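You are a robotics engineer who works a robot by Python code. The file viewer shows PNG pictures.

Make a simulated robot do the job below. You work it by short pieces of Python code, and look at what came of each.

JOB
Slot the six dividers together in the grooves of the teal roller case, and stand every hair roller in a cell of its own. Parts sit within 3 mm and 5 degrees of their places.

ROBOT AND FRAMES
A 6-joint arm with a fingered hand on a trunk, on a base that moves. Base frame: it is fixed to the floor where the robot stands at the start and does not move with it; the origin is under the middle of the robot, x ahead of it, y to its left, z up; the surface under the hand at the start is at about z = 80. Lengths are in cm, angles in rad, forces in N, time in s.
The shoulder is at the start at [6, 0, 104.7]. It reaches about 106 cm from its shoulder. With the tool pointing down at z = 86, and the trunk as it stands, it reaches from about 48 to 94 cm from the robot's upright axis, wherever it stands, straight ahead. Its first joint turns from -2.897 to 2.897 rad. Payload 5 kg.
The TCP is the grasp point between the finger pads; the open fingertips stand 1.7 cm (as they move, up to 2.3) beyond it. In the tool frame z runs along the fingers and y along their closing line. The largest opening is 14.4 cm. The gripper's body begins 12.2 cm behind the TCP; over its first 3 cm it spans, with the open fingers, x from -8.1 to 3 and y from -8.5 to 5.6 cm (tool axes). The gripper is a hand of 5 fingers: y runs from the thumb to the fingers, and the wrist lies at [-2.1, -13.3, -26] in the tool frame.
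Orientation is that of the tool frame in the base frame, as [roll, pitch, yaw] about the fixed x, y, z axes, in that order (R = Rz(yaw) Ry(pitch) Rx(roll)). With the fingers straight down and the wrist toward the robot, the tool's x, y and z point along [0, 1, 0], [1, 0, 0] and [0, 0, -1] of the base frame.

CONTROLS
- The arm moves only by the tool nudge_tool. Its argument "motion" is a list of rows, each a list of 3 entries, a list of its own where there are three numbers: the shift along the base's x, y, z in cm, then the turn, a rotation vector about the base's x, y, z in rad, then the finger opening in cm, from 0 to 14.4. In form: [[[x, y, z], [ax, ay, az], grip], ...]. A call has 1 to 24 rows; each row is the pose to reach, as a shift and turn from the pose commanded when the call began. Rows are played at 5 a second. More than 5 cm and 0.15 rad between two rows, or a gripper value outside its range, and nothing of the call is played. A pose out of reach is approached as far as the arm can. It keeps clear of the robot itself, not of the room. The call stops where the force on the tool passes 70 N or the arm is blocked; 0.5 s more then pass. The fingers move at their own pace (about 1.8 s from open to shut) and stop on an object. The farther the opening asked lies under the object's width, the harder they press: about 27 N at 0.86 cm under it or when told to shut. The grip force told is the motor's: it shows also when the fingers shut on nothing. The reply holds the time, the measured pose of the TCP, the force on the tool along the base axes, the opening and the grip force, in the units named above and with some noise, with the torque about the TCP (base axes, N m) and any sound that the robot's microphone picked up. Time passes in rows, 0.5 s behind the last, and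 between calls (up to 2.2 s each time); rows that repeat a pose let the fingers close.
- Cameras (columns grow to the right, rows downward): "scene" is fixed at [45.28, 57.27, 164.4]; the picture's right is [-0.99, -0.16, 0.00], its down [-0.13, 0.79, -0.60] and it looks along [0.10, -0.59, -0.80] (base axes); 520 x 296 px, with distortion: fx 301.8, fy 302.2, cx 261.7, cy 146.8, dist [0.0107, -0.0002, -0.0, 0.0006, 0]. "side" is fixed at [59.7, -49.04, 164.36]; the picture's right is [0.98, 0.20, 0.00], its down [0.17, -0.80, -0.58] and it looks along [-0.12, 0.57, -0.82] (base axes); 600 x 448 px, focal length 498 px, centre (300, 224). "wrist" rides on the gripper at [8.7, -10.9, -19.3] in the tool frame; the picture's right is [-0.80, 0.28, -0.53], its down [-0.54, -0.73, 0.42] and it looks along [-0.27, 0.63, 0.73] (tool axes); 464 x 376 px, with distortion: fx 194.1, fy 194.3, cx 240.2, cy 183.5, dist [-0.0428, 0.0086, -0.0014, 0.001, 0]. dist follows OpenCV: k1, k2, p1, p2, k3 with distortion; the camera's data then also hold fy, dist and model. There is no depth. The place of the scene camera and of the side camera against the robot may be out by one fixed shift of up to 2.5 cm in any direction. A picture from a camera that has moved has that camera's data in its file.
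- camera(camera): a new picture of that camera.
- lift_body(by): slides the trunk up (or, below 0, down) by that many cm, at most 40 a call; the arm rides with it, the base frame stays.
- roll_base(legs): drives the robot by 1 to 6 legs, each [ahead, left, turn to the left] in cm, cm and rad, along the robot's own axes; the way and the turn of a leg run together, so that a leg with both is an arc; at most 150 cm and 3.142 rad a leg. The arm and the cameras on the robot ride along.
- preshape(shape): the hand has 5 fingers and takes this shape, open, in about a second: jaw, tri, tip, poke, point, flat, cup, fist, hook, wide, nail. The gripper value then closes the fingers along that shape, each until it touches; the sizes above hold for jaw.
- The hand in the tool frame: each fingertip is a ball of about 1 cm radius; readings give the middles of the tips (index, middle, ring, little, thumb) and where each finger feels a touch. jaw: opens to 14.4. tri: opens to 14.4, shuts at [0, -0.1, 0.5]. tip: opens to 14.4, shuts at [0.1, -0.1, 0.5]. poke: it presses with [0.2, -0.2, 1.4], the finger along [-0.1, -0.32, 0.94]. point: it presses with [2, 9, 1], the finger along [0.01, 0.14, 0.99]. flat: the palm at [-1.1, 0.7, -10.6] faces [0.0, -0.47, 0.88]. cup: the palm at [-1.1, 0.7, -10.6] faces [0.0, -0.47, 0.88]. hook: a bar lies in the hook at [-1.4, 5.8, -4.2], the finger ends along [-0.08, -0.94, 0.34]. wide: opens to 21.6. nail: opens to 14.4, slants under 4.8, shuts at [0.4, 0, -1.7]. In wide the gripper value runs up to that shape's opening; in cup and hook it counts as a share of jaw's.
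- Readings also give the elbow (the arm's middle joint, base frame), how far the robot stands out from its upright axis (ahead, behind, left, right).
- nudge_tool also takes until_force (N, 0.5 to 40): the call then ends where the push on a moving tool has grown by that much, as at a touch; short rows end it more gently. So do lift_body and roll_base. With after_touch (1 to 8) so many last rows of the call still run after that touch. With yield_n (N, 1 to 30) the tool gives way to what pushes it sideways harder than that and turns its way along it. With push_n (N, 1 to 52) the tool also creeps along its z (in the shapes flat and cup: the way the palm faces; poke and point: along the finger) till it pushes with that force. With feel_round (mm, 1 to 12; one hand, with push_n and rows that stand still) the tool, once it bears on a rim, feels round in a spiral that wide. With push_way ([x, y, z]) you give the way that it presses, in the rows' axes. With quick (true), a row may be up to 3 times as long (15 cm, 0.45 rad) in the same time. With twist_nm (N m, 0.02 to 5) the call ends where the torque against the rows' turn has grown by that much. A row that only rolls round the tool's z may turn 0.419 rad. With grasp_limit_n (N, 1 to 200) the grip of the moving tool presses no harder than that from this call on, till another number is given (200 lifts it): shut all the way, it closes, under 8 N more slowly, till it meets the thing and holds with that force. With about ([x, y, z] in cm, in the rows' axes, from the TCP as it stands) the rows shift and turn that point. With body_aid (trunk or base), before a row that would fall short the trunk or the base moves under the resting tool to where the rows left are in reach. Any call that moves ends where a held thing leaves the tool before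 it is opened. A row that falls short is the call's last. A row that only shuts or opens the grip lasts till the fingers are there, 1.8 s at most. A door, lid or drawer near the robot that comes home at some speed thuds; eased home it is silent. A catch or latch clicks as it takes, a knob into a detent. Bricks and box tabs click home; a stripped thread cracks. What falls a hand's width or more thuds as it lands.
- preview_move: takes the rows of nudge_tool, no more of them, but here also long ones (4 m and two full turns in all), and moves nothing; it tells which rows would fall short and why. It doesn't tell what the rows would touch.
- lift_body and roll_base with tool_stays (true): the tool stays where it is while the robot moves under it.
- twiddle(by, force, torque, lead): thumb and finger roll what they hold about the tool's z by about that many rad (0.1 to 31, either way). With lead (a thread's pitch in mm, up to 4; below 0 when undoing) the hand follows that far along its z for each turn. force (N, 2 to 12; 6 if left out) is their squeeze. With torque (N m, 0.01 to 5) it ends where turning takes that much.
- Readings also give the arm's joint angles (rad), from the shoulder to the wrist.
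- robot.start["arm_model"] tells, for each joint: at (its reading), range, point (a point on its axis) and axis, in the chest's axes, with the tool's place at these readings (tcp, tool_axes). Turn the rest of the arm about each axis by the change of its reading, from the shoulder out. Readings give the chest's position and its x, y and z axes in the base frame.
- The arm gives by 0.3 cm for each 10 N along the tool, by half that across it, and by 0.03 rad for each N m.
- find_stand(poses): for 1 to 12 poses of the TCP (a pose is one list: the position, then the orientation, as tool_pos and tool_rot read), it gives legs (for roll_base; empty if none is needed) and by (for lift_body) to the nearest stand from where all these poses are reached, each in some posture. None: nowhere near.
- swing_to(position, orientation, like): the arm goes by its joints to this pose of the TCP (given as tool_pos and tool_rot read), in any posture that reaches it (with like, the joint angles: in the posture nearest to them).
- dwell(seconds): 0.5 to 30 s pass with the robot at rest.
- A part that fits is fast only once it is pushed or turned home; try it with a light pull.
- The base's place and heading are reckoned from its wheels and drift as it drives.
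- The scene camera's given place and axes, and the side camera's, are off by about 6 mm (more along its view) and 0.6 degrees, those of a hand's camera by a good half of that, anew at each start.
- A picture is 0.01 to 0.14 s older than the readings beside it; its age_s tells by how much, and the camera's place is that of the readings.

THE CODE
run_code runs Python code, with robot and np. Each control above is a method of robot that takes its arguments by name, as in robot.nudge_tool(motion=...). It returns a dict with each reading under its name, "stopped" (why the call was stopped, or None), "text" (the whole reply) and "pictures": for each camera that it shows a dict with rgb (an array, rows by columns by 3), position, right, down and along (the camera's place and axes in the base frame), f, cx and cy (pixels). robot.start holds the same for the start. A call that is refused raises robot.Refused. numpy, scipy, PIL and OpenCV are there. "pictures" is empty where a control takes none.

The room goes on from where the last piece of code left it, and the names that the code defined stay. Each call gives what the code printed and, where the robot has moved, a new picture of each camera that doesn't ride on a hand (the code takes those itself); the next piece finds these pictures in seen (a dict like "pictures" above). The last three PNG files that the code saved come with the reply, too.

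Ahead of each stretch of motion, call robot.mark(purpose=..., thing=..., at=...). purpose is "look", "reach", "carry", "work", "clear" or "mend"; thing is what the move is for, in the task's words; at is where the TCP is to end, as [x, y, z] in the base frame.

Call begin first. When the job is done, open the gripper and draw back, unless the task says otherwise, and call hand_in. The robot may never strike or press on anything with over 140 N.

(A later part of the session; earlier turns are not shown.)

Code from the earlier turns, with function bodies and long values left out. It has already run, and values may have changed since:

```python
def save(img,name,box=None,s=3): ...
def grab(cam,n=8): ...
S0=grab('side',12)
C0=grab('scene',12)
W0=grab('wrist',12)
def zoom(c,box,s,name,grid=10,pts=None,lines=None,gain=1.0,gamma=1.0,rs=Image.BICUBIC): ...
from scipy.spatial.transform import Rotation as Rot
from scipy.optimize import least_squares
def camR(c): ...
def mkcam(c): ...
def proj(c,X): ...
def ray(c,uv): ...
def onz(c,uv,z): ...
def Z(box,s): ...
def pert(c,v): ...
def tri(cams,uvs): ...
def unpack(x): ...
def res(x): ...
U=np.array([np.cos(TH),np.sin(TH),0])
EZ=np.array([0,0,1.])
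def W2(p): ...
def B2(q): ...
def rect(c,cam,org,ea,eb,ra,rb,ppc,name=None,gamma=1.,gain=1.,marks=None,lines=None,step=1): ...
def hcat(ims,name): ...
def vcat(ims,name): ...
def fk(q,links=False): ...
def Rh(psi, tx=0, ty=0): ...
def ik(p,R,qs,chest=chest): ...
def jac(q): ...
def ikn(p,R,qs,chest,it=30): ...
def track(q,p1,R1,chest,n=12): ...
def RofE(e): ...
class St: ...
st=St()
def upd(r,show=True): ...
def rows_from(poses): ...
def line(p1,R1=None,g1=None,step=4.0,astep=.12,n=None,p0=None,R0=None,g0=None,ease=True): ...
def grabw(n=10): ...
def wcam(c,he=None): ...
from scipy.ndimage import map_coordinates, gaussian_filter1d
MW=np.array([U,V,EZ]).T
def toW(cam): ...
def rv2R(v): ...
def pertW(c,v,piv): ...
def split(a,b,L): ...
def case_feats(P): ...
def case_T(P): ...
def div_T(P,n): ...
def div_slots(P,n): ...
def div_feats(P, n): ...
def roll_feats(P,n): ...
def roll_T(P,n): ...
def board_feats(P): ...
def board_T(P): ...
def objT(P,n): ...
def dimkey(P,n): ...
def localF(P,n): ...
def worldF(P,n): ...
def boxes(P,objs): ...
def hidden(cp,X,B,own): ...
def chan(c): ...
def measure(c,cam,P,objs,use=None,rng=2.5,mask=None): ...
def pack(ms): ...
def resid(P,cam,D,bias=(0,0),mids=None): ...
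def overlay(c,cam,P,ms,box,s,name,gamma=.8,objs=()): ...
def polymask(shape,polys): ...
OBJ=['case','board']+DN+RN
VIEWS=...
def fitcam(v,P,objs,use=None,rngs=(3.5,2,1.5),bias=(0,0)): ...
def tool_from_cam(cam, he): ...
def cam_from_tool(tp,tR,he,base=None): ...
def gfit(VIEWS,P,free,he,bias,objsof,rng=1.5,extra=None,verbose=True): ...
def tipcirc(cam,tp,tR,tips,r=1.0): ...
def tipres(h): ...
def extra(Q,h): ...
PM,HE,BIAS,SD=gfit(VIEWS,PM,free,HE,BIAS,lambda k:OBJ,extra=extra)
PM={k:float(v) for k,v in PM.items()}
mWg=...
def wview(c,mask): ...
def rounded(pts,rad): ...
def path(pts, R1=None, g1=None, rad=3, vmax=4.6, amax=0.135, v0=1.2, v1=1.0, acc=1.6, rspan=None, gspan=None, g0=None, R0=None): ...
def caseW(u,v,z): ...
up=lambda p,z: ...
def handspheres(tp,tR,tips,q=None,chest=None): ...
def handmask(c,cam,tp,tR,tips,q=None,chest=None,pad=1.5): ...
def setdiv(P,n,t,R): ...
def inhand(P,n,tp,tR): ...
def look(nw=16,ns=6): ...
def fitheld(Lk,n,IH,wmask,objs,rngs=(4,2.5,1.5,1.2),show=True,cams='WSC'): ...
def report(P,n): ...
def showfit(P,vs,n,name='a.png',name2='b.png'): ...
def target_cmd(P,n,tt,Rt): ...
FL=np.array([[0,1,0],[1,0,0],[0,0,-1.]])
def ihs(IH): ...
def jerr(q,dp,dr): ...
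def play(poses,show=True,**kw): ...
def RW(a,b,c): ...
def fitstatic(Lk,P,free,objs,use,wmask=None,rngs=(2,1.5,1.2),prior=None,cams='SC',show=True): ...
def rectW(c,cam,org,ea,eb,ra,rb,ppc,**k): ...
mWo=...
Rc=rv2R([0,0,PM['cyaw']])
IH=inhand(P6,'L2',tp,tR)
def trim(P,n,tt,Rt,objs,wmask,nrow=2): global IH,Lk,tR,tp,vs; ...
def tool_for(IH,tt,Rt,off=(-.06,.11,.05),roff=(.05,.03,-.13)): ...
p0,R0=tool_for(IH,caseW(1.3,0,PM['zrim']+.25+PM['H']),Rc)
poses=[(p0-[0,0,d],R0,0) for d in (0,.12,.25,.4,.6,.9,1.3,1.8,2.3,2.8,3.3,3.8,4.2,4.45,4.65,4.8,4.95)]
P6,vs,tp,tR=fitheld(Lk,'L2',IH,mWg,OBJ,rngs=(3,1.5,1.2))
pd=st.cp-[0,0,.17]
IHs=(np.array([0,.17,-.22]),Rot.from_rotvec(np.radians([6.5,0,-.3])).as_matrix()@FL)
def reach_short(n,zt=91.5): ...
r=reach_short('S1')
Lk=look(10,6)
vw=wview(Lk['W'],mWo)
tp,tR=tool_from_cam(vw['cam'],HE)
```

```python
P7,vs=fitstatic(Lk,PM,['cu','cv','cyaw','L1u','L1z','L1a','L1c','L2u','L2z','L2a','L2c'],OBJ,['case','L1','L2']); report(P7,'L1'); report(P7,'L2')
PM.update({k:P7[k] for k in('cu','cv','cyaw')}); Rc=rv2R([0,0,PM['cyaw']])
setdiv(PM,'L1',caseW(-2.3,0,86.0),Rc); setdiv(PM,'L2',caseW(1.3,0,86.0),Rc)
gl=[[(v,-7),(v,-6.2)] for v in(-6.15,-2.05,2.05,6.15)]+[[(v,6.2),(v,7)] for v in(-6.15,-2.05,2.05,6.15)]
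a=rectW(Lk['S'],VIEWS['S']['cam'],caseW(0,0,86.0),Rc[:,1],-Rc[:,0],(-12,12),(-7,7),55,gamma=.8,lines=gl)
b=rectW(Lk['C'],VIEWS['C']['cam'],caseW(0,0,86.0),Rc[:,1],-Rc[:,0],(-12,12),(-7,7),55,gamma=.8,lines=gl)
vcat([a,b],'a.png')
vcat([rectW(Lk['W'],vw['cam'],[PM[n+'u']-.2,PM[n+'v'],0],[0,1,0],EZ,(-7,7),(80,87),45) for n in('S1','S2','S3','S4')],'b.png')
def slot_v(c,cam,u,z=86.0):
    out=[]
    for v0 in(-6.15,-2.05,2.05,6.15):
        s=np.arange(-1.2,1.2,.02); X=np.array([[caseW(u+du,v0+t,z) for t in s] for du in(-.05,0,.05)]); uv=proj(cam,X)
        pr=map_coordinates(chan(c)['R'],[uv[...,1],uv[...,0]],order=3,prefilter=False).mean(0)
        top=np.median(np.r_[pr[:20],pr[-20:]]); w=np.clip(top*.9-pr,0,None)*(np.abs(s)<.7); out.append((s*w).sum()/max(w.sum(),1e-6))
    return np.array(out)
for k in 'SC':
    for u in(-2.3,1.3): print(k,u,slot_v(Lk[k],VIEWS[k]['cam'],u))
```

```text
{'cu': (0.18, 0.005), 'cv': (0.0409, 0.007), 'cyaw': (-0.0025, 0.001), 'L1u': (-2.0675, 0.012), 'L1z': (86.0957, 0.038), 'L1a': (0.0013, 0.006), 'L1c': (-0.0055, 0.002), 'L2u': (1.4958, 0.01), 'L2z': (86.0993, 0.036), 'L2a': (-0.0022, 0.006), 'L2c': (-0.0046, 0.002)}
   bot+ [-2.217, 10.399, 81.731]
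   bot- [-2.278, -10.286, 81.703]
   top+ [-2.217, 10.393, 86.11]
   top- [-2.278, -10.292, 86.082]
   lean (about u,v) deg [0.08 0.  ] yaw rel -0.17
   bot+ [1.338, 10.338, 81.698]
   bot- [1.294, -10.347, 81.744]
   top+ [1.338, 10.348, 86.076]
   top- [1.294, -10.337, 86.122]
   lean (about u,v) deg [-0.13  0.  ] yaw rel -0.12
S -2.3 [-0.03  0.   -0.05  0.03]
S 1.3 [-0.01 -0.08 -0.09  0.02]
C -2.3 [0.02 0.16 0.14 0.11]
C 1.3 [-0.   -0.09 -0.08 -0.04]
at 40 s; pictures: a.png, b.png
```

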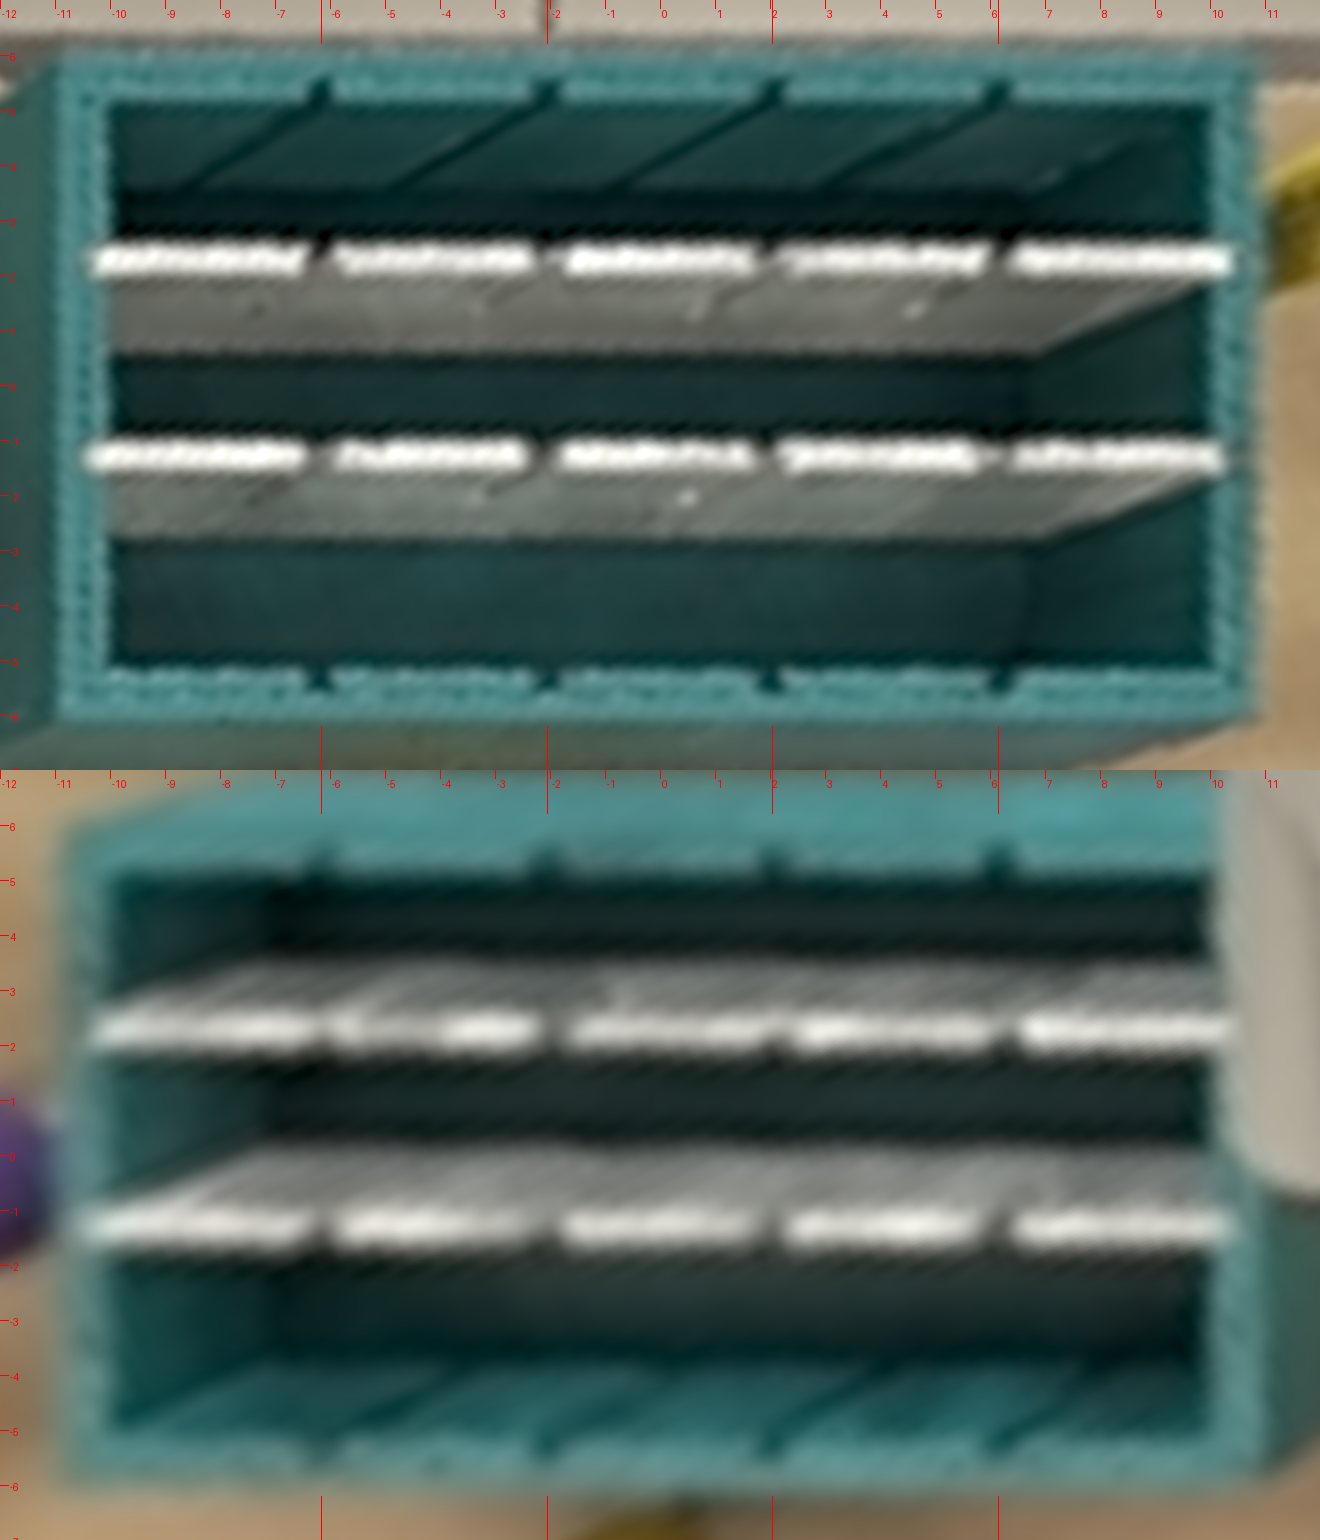

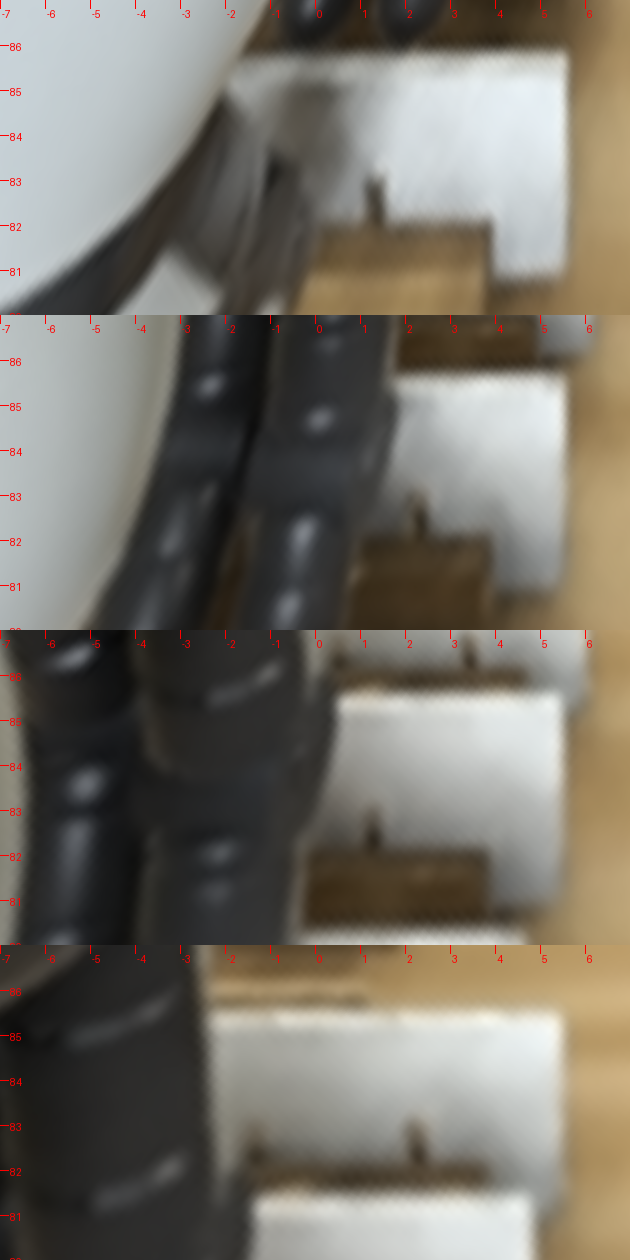

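```python
setdiv(PM,'L1',caseW(-2.28,.04,86.0),Rc); setdiv(PM,'L2',caseW(1.3,-.04,86.0),Rc)
def pinch():
    r=play([(st.cp,st.cR,0)]); print(r['fingertips'],r.get('touch'))
    assert r['grip_force']>15 and r['touch'][4] is not None and r['touch'][0] is not None
    return r
def short_target(n,v,h): return caseW(0,v,PM['zrim']+h+PM['H']),Rc@rv2R([0,0,-np.pi/2 if n in('S1','S3') else np.pi/2])
def carry_short(n,v,IH,off=(0,.1,.05),roff=(0,0,0)):
    ph,Rv=tool_for(IH,*short_target(n,v,.5),off=off,roff=roff)
    robot.mark(purpose='carry',thing='short divider',at=(ph-[0,0,3.4]).round(1).tolist())
    poses=path([st.cp,up(st.cp,93.7),up(ph,93.7),ph],Rv,rad=[2.2,2.2],v0=.8,v1=.6,rspan=(4.5,2)); print(len(poses))
    pv=robot.preview_move(motion=rows_from(poses)); print(pv['text'][:100]); assert 'every row is in reach' in pv['text']
    r=play(poses); r=upd(robot.dwell(seconds=.5),False); print(r['fingertips']); return r
pinch()
IH=(np.array([.03,.17,-.33]),IHs[1])
r=carry_short('S1',-6.15,IH)
Lk=look(); P6,vs,tp,tR=fitheld(Lk,'S1',IH,mWg,OBJ); showfit(P6,vs,'S1')
IH=inhand(P6,'S1',tp,tR); print(ihs(IH))
```

```text
t 41.7 stop  | uvz [-4.2  23.6  84.94] cmd [-4.26 23.39 85.03] rot err [-0.13  0.22 -0.01] F [-1.04  0.31 -0.3 ] T [0.01 0.01 0.01] open 0.02 grip 26.6 
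[[1.24, 0.94, 0.49], [-1.3, 0.92, 0.45], [-3.54, -1.01, -8.54], [-5.08, -0.98, -9.4], [0.06, -1.03, 0.31]] [[1.2, 0.17, 0.33], [-1.28, 0.23, 0.39], None, None, [0.0, -0.14, 0.5]]
15
every row is in reach
fingertips at the last pose, as now bent (base frame): [[50.8, 1.2, 90.0], [48
t 45.1 stop  | uvz [ 0.12 -6.   90.39] cmd [ 0.14 -6.08 90.47] rot err [-0.13 -0.33 -0.05] F [-1.72 -0.53  4.1 ] T [-0.01 -0.16 -0.08] open 0.02 grip 26.5 
[[1.24, 0.94, 0.49], [-1.34, 0.95, 0.58], [-3.59, -0.59, -9.27], [-5.16, -0.82, -10.0], [-0.2, -1.05, 0.47]]
tool by vision [ 0.37 -5.86 90.45] [-0.37 -0.23 -0.01] cmd [ 0.14 -6.08 90.47] n {'W': 5, 'S': 9, 'C': 1} rms 0.82
   bot+ [6.004, -6.147, 86.03]
   bot- [-4.948, -6.246, 85.464]
   top+ [5.779, -6.196, 90.402]
   top- [-5.173, -6.295, 89.837]
   lean (about u,v) deg [ 0.63 -2.95] yaw rel -89.47
sd [0.03 0.03 0.04] [0.51 0.7  0.29]
[ 0.1   0.3   0.37  7.5   2.75 -0.68]
at 46 s; pictures: scene, side, a.png, b.png
```

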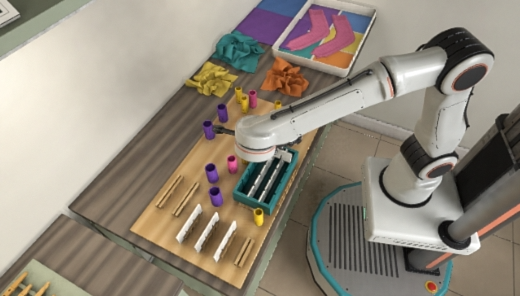

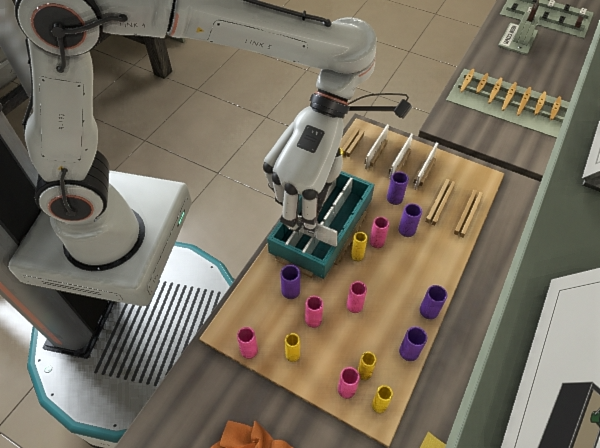

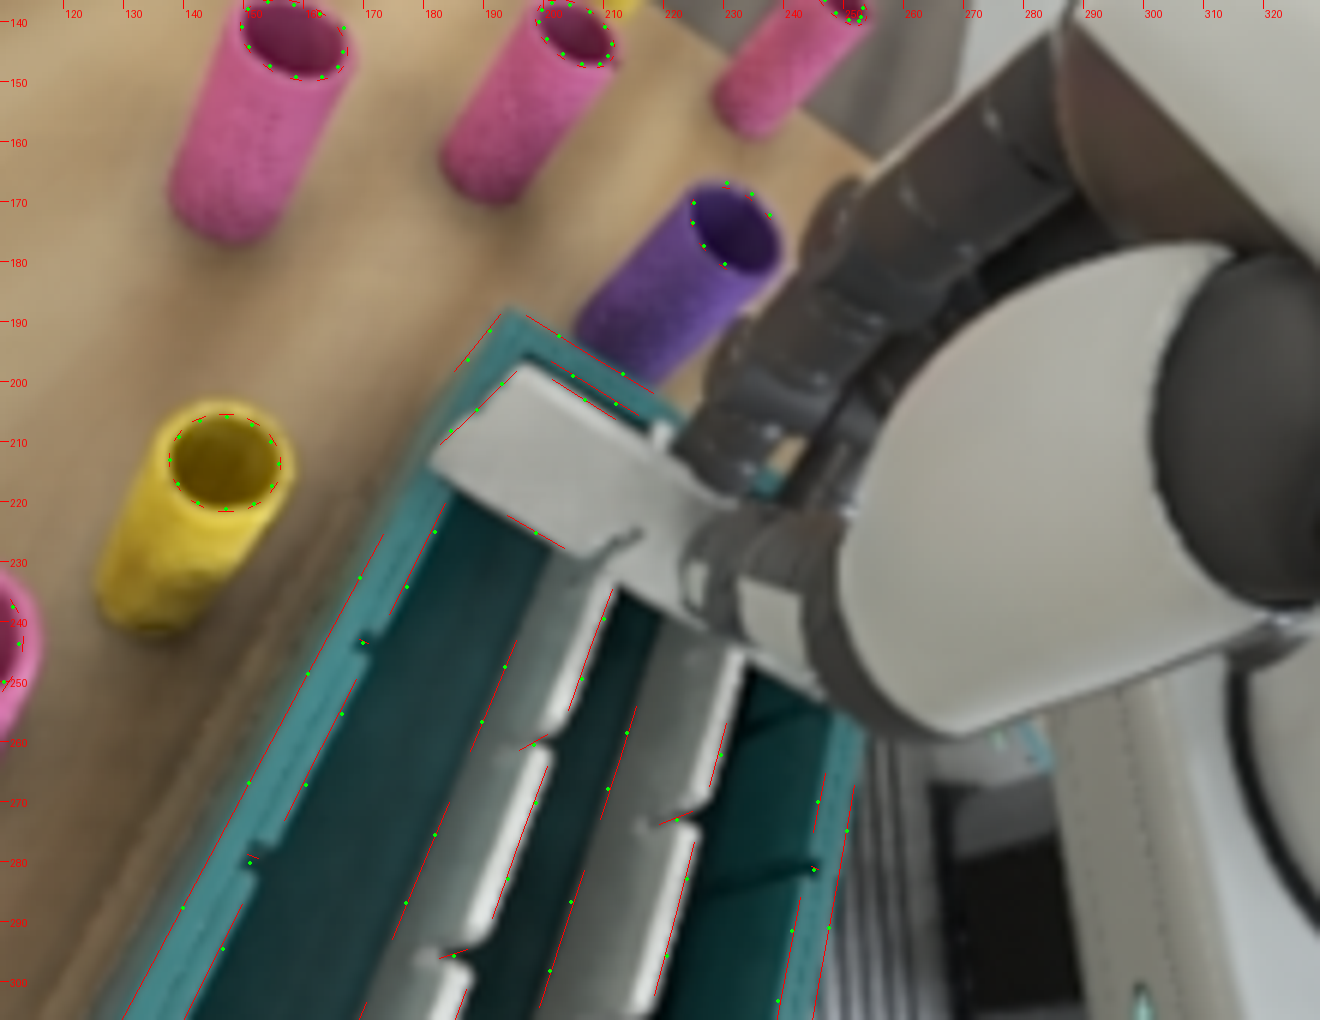

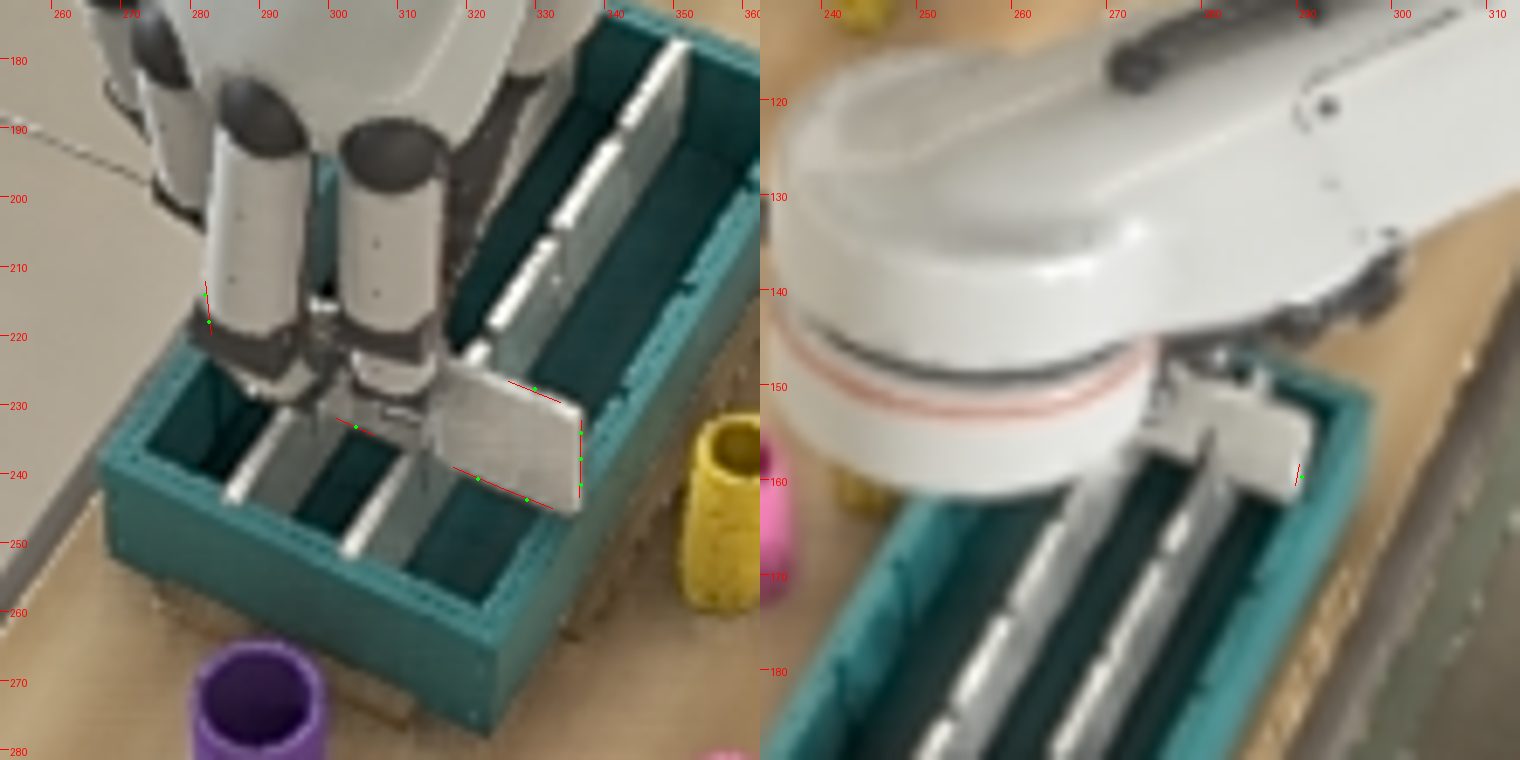

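```python
print(st.r['text'])
def wire(P,n,cam):
    t,R=div_T(P,n); L=P['LL' if n[0]=='L' else 'LS']/2; c=lambda x,y,z:proj(cam,t+R@[x*P['t']/2,y*L,-z*P['H']])
    out=[]
    for x in(1,-1): out.append([c(x,1,0),c(x,-1,0),c(x,-1,1),c(x,1,1),c(x,1,0)])
    return out
Lk=look(30,12)
hcat([zoom(Lk['W'],(170,180,265,265),9,None,gamma=.8),zoom(Lk['W'],(170,180,265,265),9,None,gamma=.8,lines=wire(P6,'S1',vs['W']['cam'])+tipcirc(vs['W']['cam'],tp,tR,st.r['fingertips'],.9))],'a.png')
hcat([zoom(Lk['S'],(275,200,345,260),12,None,gamma=.8),zoom(Lk['S'],(275,200,345,260),12,None,gamma=.8,lines=wire(P6,'S1',vs['S']['cam'])+tipcirc(vs['S']['cam'],tp,tR,st.r['fingertips'][:2],.9))],'b.png')
hcat([zoom(Lk['C'],(260,135,300,175),20,None,gamma=.8),zoom(Lk['C'],(260,135,300,175),20,None,gamma=.8,lines=wire(P6,'S1',vs['C']['cam']))],'c.png')
```

```text
time_s: 45.6
tool_pos: [49.81, 2.47, 90.39]
tool_rot: [3.026, -0.008, -0.305]
ft_force: [-1.1, 0.9, 3.7]
mean force: [-1.13, 0.25, 3.32]
wrist_torque: [-0.05, -0.16, -0.04]
opening: 0.02
grip_force: 27.5
shape: tri
fingertips: [[1.24, 0.94, 0.49], [-1.34, 0.95, 0.58], [-3.59, -0.59, -9.27], [-5.16, -0.82, -10.0], [-0.2, -1.05, 0.47]]
touch: [[1.15, 0.15, 0.41], [-1.43, 0.13, 0.55], -, -, [-0.14, -0.17, 0.43]]
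joint angles: [-0.379, 0.195, 0.0, 1.765, -1.288, 2.098, 1.623]
elbow: [15.7, 3.72, 126.98]
trunk travel left (down, up): [-33.7, 25.3]
robot x, y, heading: [0.08, -0.04, 0.0]
stands out: [64.5, 31.9, 31.9, 31.9]
chest position: [0.15, -0.02, 92.79]
chest axes: [[1.0, 0.0, -0.0006], [0.0, 1.0, -0.0008], [0.0006, 0.0008, 1.0]]
at 46 s; pictures: a.png, b.png, c.png
```

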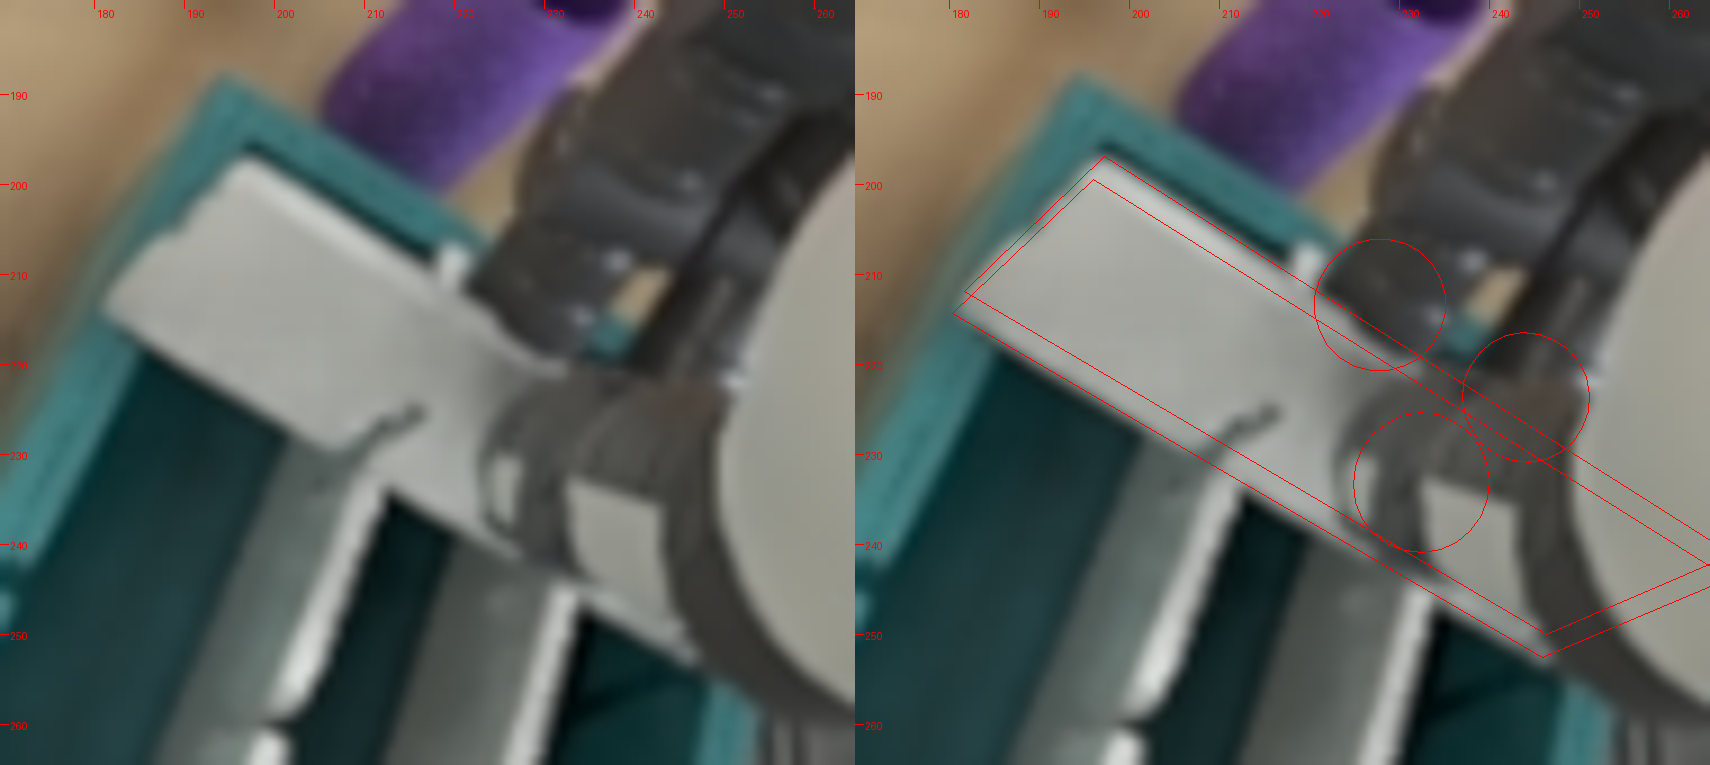

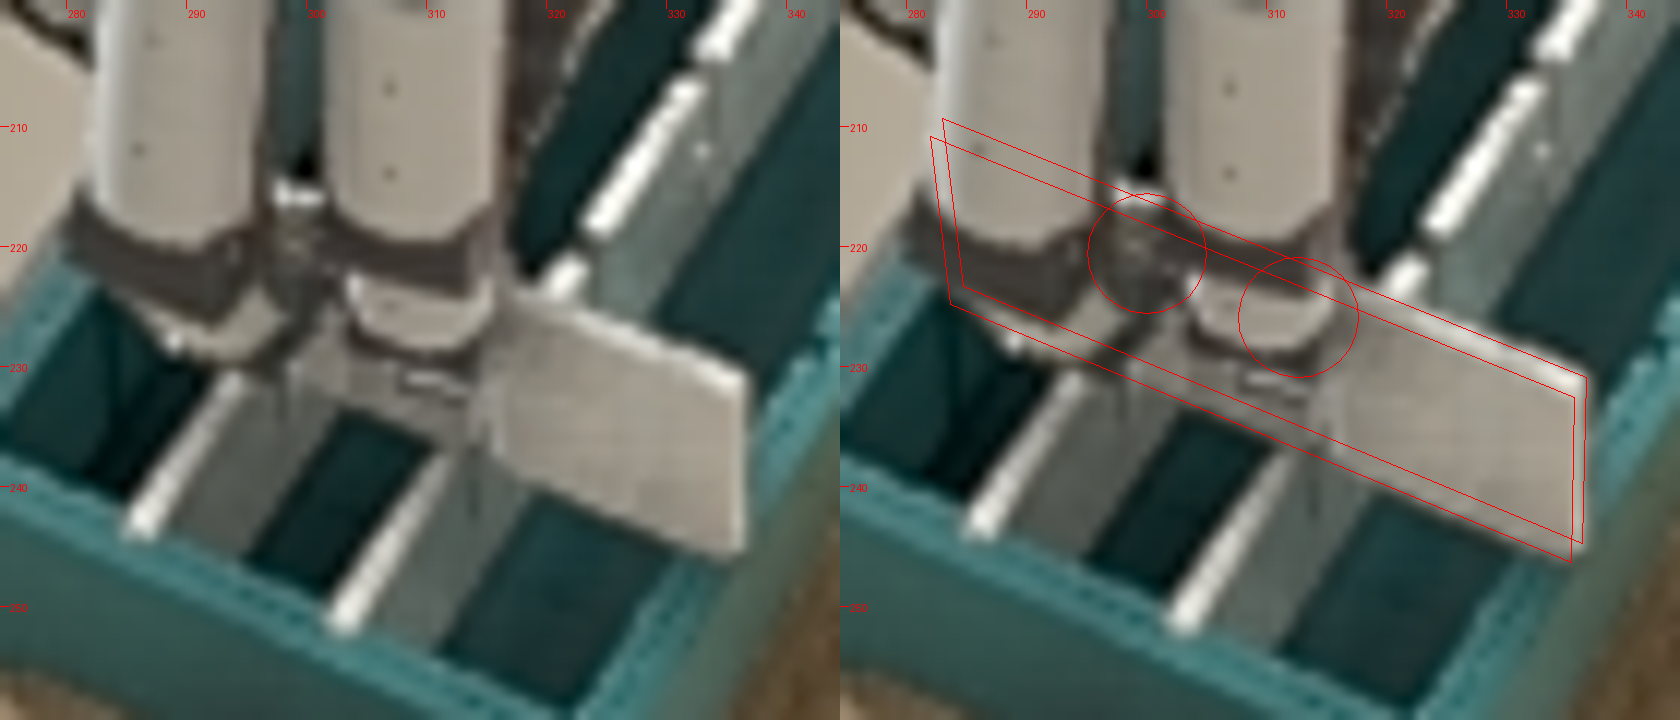

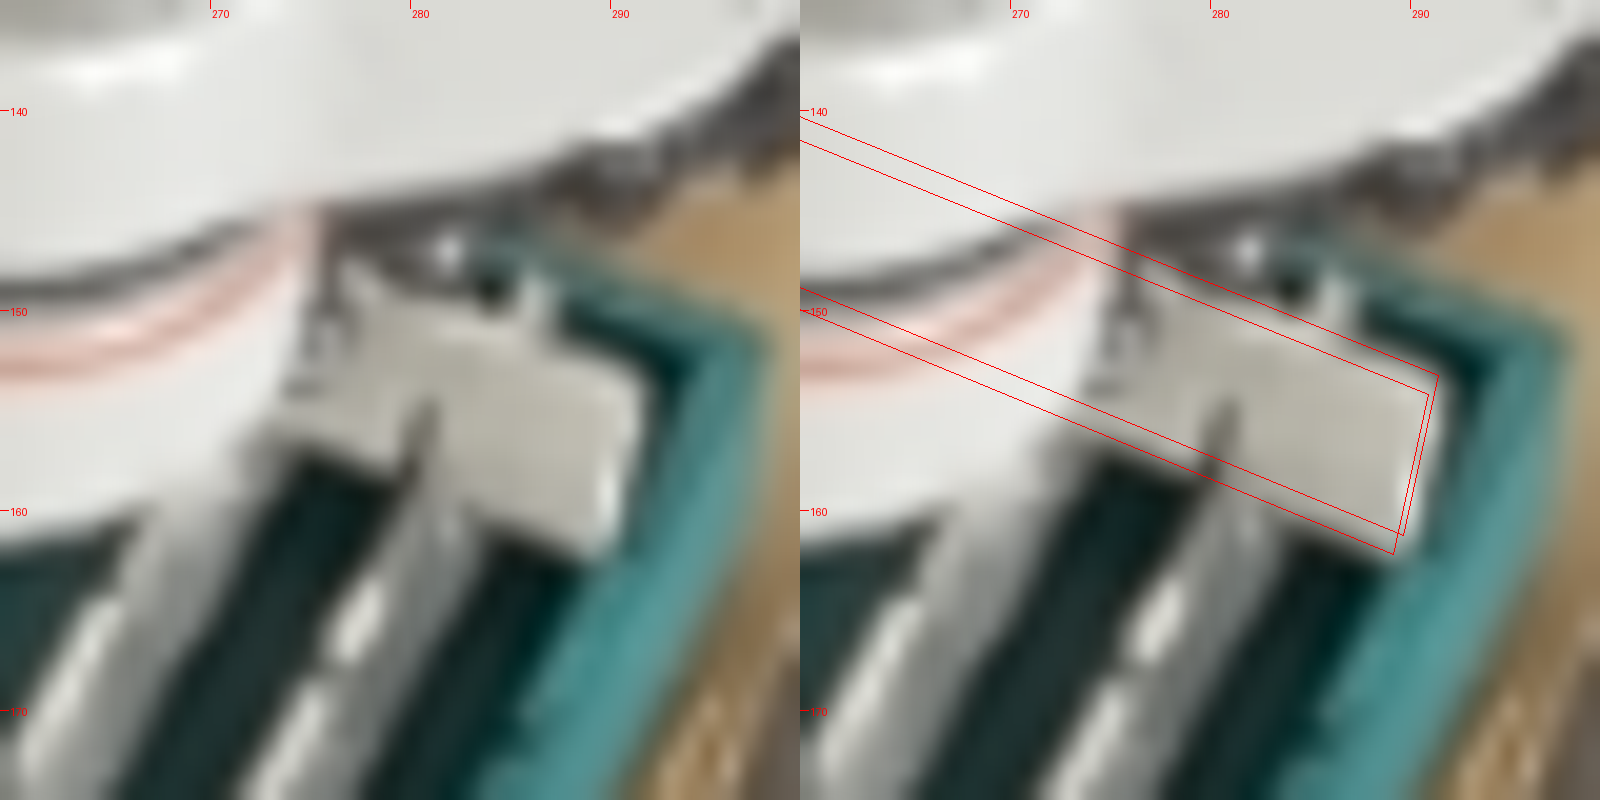

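```python
def fitheld2(Lk,n,P0,masks,objs,rngs=(1.5,1.2,1.2),cam0=None,drop=lambda k,m:False):
    P=dict(P0); vw=dict(c=Lk['W'],cam=cam0,mask=masks['W']); vs={'W':vw}
    for k in 'SC':
        if k in masks: vs[k]=dict(c=Lk[k],cam=VIEWS[k]['cam'],mask=masks[k])
    ks=[n+k for k in 'uvzabc']; x00=np.array([P[k] for k in ks]); c0=vw['cam']; dc=np.zeros(6)
    for rng in rngs:
        Ds={}
        for k,v in vs.items():
            v['ms']=[m for m in measure(v['c'],v['cam'],P,objs,None if k=='W' else [n],rng,v['mask']) if m[2]!='ro' and not(m[2]=='sl' and m[0]!=n) and not drop(k,m)]; Ds[k]=pack(v['ms'])
        def f(x):
            Q=dict(P); Q.update(zip(ks,x[:6])); r=[]; mids={}
            for k,v in vs.items(): r.append(resid(Q,pertW(c0,x[6:],0) if k=='W' else v['cam'],Ds[k],BIAS['SCW'.index(k)],mids))
            return np.concatenate(r+[(x[:3]-x00[:3])/.3,(x[3:6]-x00[3:])/.1,x[6:9]/.2,x[9:]/.01])
        s=least_squares(f,np.r_[[P[k] for k in ks],dc],loss='cauchy',f_scale=2,x_scale='jac'); P.update(zip(ks,map(float,s.x[:6]))); dc=s.x[6:]; vw['cam']=pertW(c0,dc,0)
    sd=np.sqrt(np.diag(np.linalg.pinv(s.jac.T@s.jac))); tp,tR=tool_from_cam(vw['cam'],HE)
    print('tool by vision',tp,'n',{k:sum(m[0]==n for m in v['ms']) for k,v in vs.items()}); report(P,n); print('sd',sd[:3].round(3),np.degrees(sd[3:6]))
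    return P,vs,tp,tR
masks=dict(W=polymask(W0['rgb'].shape,[[(290,128),(312,124),(464,190),(464,376),(300,376),(258,262),(243,246),(226,238),(221,232),(221,208),(226,192),(244,165)]]),
 S=polymask(S0['rgb'].shape,[[(270,150),(318,150),(318,233),(303,231),(298,231),(270,231)]]),
 C=polymask(C0['rgb'].shape,[[(230,110),(300,110),(300,146),(279,146),(274,156),(270,163),(230,163)]]))
P7,vs,tp,tR=fitheld2(Lk,'S1',P6,masks,OBJ,cam0=vs['W']['cam']); showfit(P7,vs,'S1'); print(ihs(inhand(P7,'S1',tp,tR)))
```

```text
tool by vision [ 0.37 -5.86 90.45] n {'W': 7, 'S': 7, 'C': 7}
   bot+ [6.009, -6.153, 86.018]
   bot- [-4.942, -6.18, 85.423]
   top+ [5.772, -6.222, 90.39]
   top- [-5.179, -6.25, 89.795]
   lean (about u,v) deg [ 0.9  -3.11] yaw rel -89.83
sd [0.02 0.03 0.03] [0.42 0.38 0.26]
[ 0.09  0.29  0.4   7.78  2.88 -0.3 ]
at 46 s; pictures: a.png, b.png
```

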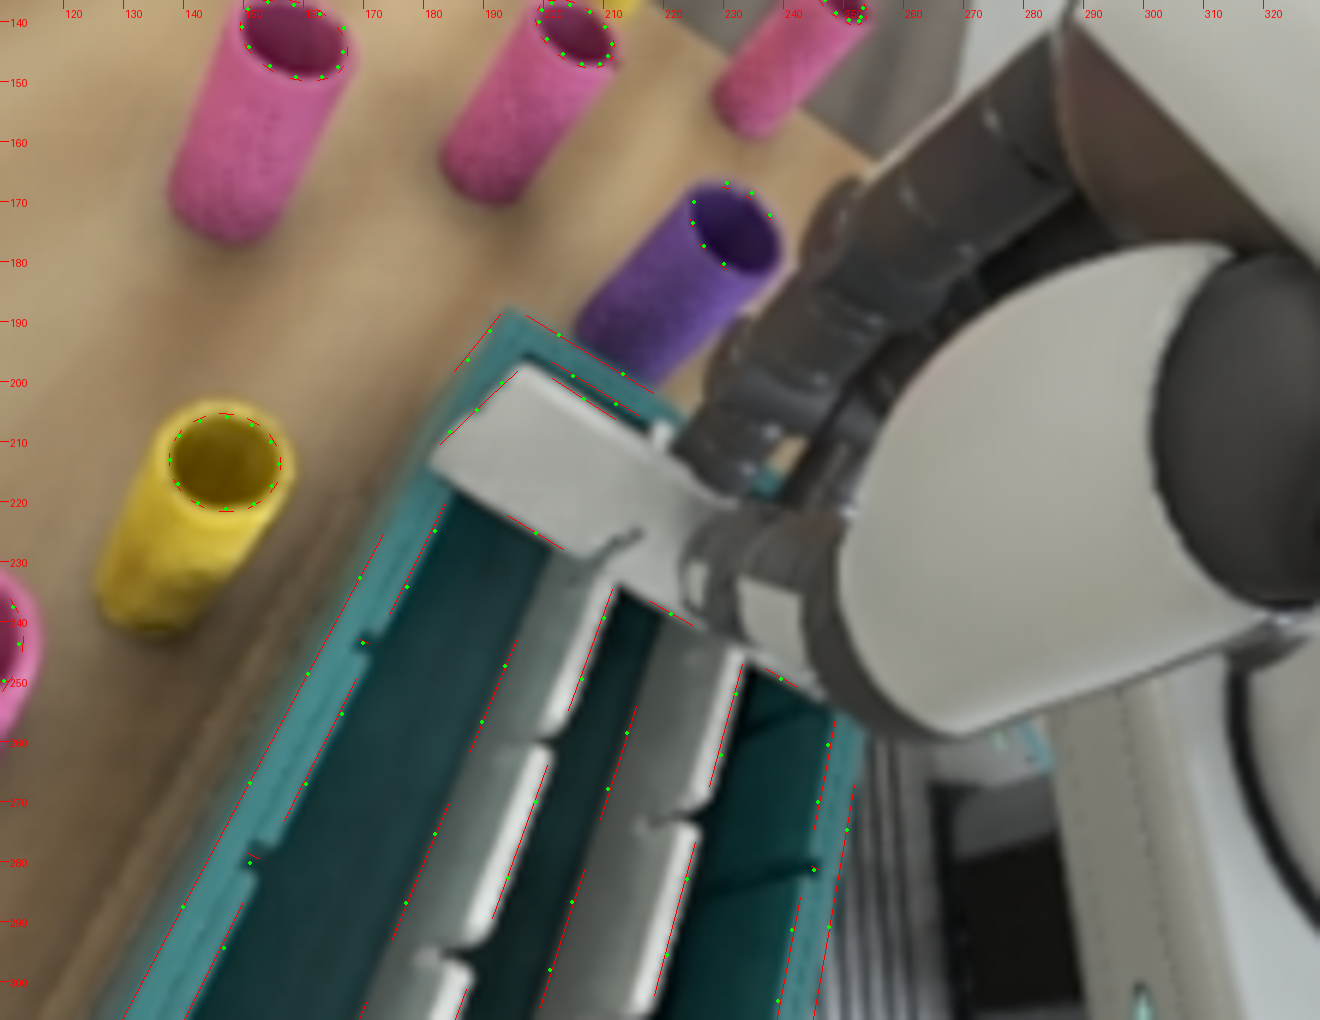

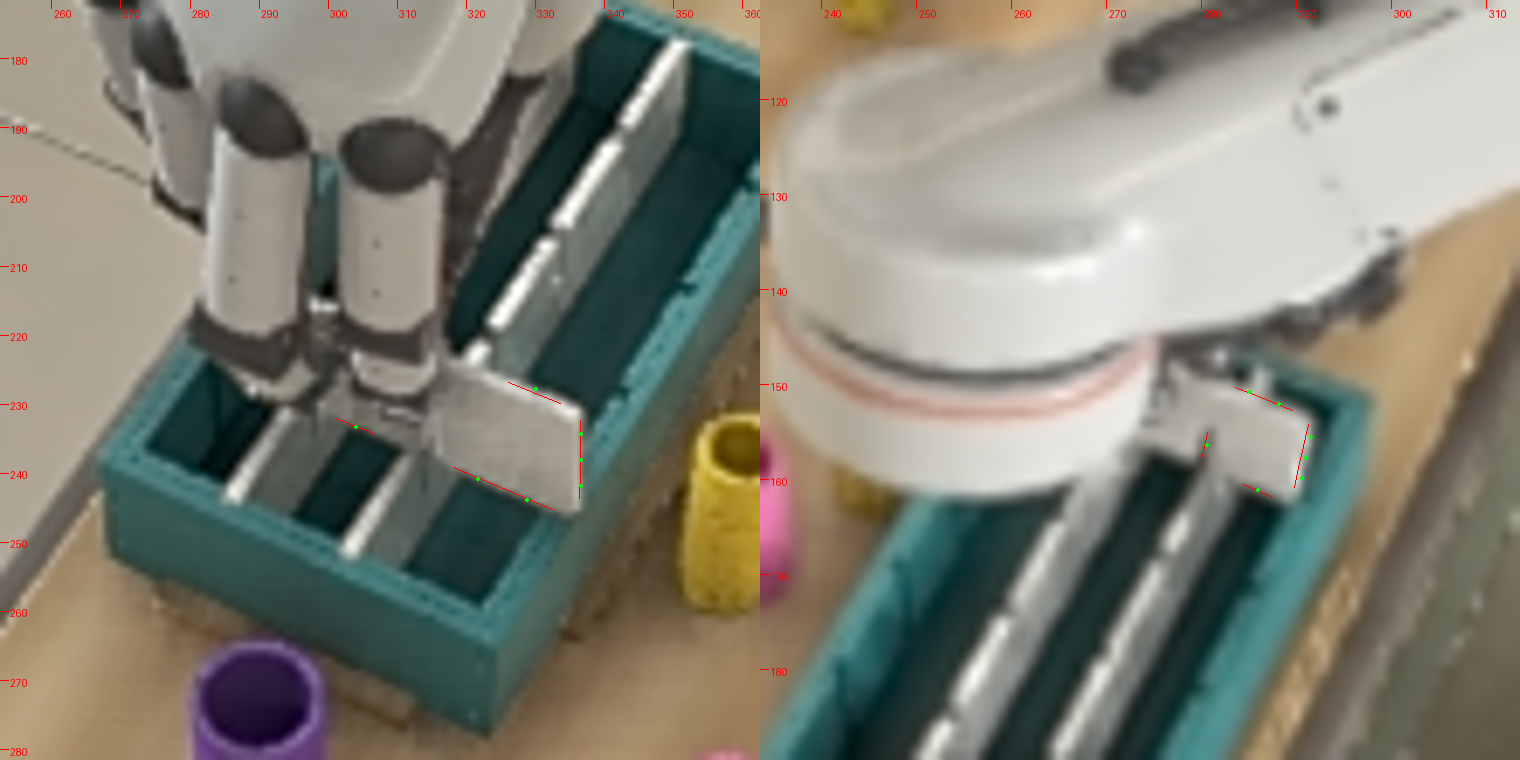

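```python
robot.mark(purpose='mend',thing='short divider',at=(st.cp-.3*U+[0,0,.3]).round(1).tolist())
Rt=Rc@rv2R([0,np.radians(-1.2),0])@rv2R([0,0,-np.pi/2])
p1,R1=target_cmd(P7,'S1',caseW(-.09+.04,-6.16,86.02-.115+.17+PM['H']),Rt); print(W2(p1)-W2(st.cp))
a=line(p1,R1,n=3,ease=False); a[0]=(a[0][0]+[0,0,.1],a[0][1],0); a[1]=(a[1][0]+[0,0,.05],a[1][1],0)
r=play(a+[a[-1]],until_force=7); print(r['fingertips'],r['touch'])
Lk=look(20,8); IH=inhand(P7,'S1',tp,tR)
vw=wview(Lk['W'],masks['W']); fitcam(vw,PM,OBJ,use=[o for o in OBJ if o!='S1'],bias=BIAS[2]); tp,tR=tool_from_cam(vw['cam'],HE); P0=dict(PM); setdiv(P0,'S1',tp+tR@IH[0],tR@IH[1])
P7,vs,tp,tR=fitheld2(Lk,'S1',P0,masks,OBJ,cam0=vw['cam'],rngs=(2.5,1.5,1.2)); showfit(P7,vs,'S1'); print(ihs(inhand(P7,'S1',tp,tR)))
```

```text
[-0.33  0.08  0.37]
t 46.6 stop  | uvz [-0.18 -5.92 90.74] cmd [-0.2  -5.99 90.84] rot err [-0.24  0.07  0.15] F [-0.4  -0.75 -0.3 ] T [-0.04 -0.    0.  ] open 0.02 grip 27.1 
[[1.24, 0.94, 0.49], [-1.34, 0.95, 0.58], [-3.59, -0.59, -9.27], [-5.16, -0.82, -10.0], [-0.2, -1.05, 0.47]] [[1.2, 0.19, 0.53], [-1.4, 0.21, 0.48], None, None, [-0.06, -0.13, 0.46]]
tool by vision [ 0.02 -5.78 90.72] n {'W': 11, 'S': 6, 'C': 9}
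   bot+ [5.315, -6.156, 85.833]
   bot- [-5.647, -6.116, 86.16]
   top+ [5.446, -6.141, 90.209]
   top- [-5.516, -6.102, 90.537]
   lean (about u,v) deg [-0.18  1.71] yaw rel -90.2
sd [0.03 0.04 0.04] [0.34 0.65 0.43]
[ 0.13  0.25  0.38  7.56  0.24 -0.13]
at 47 s; pictures: scene, side, a.png, b.png
```

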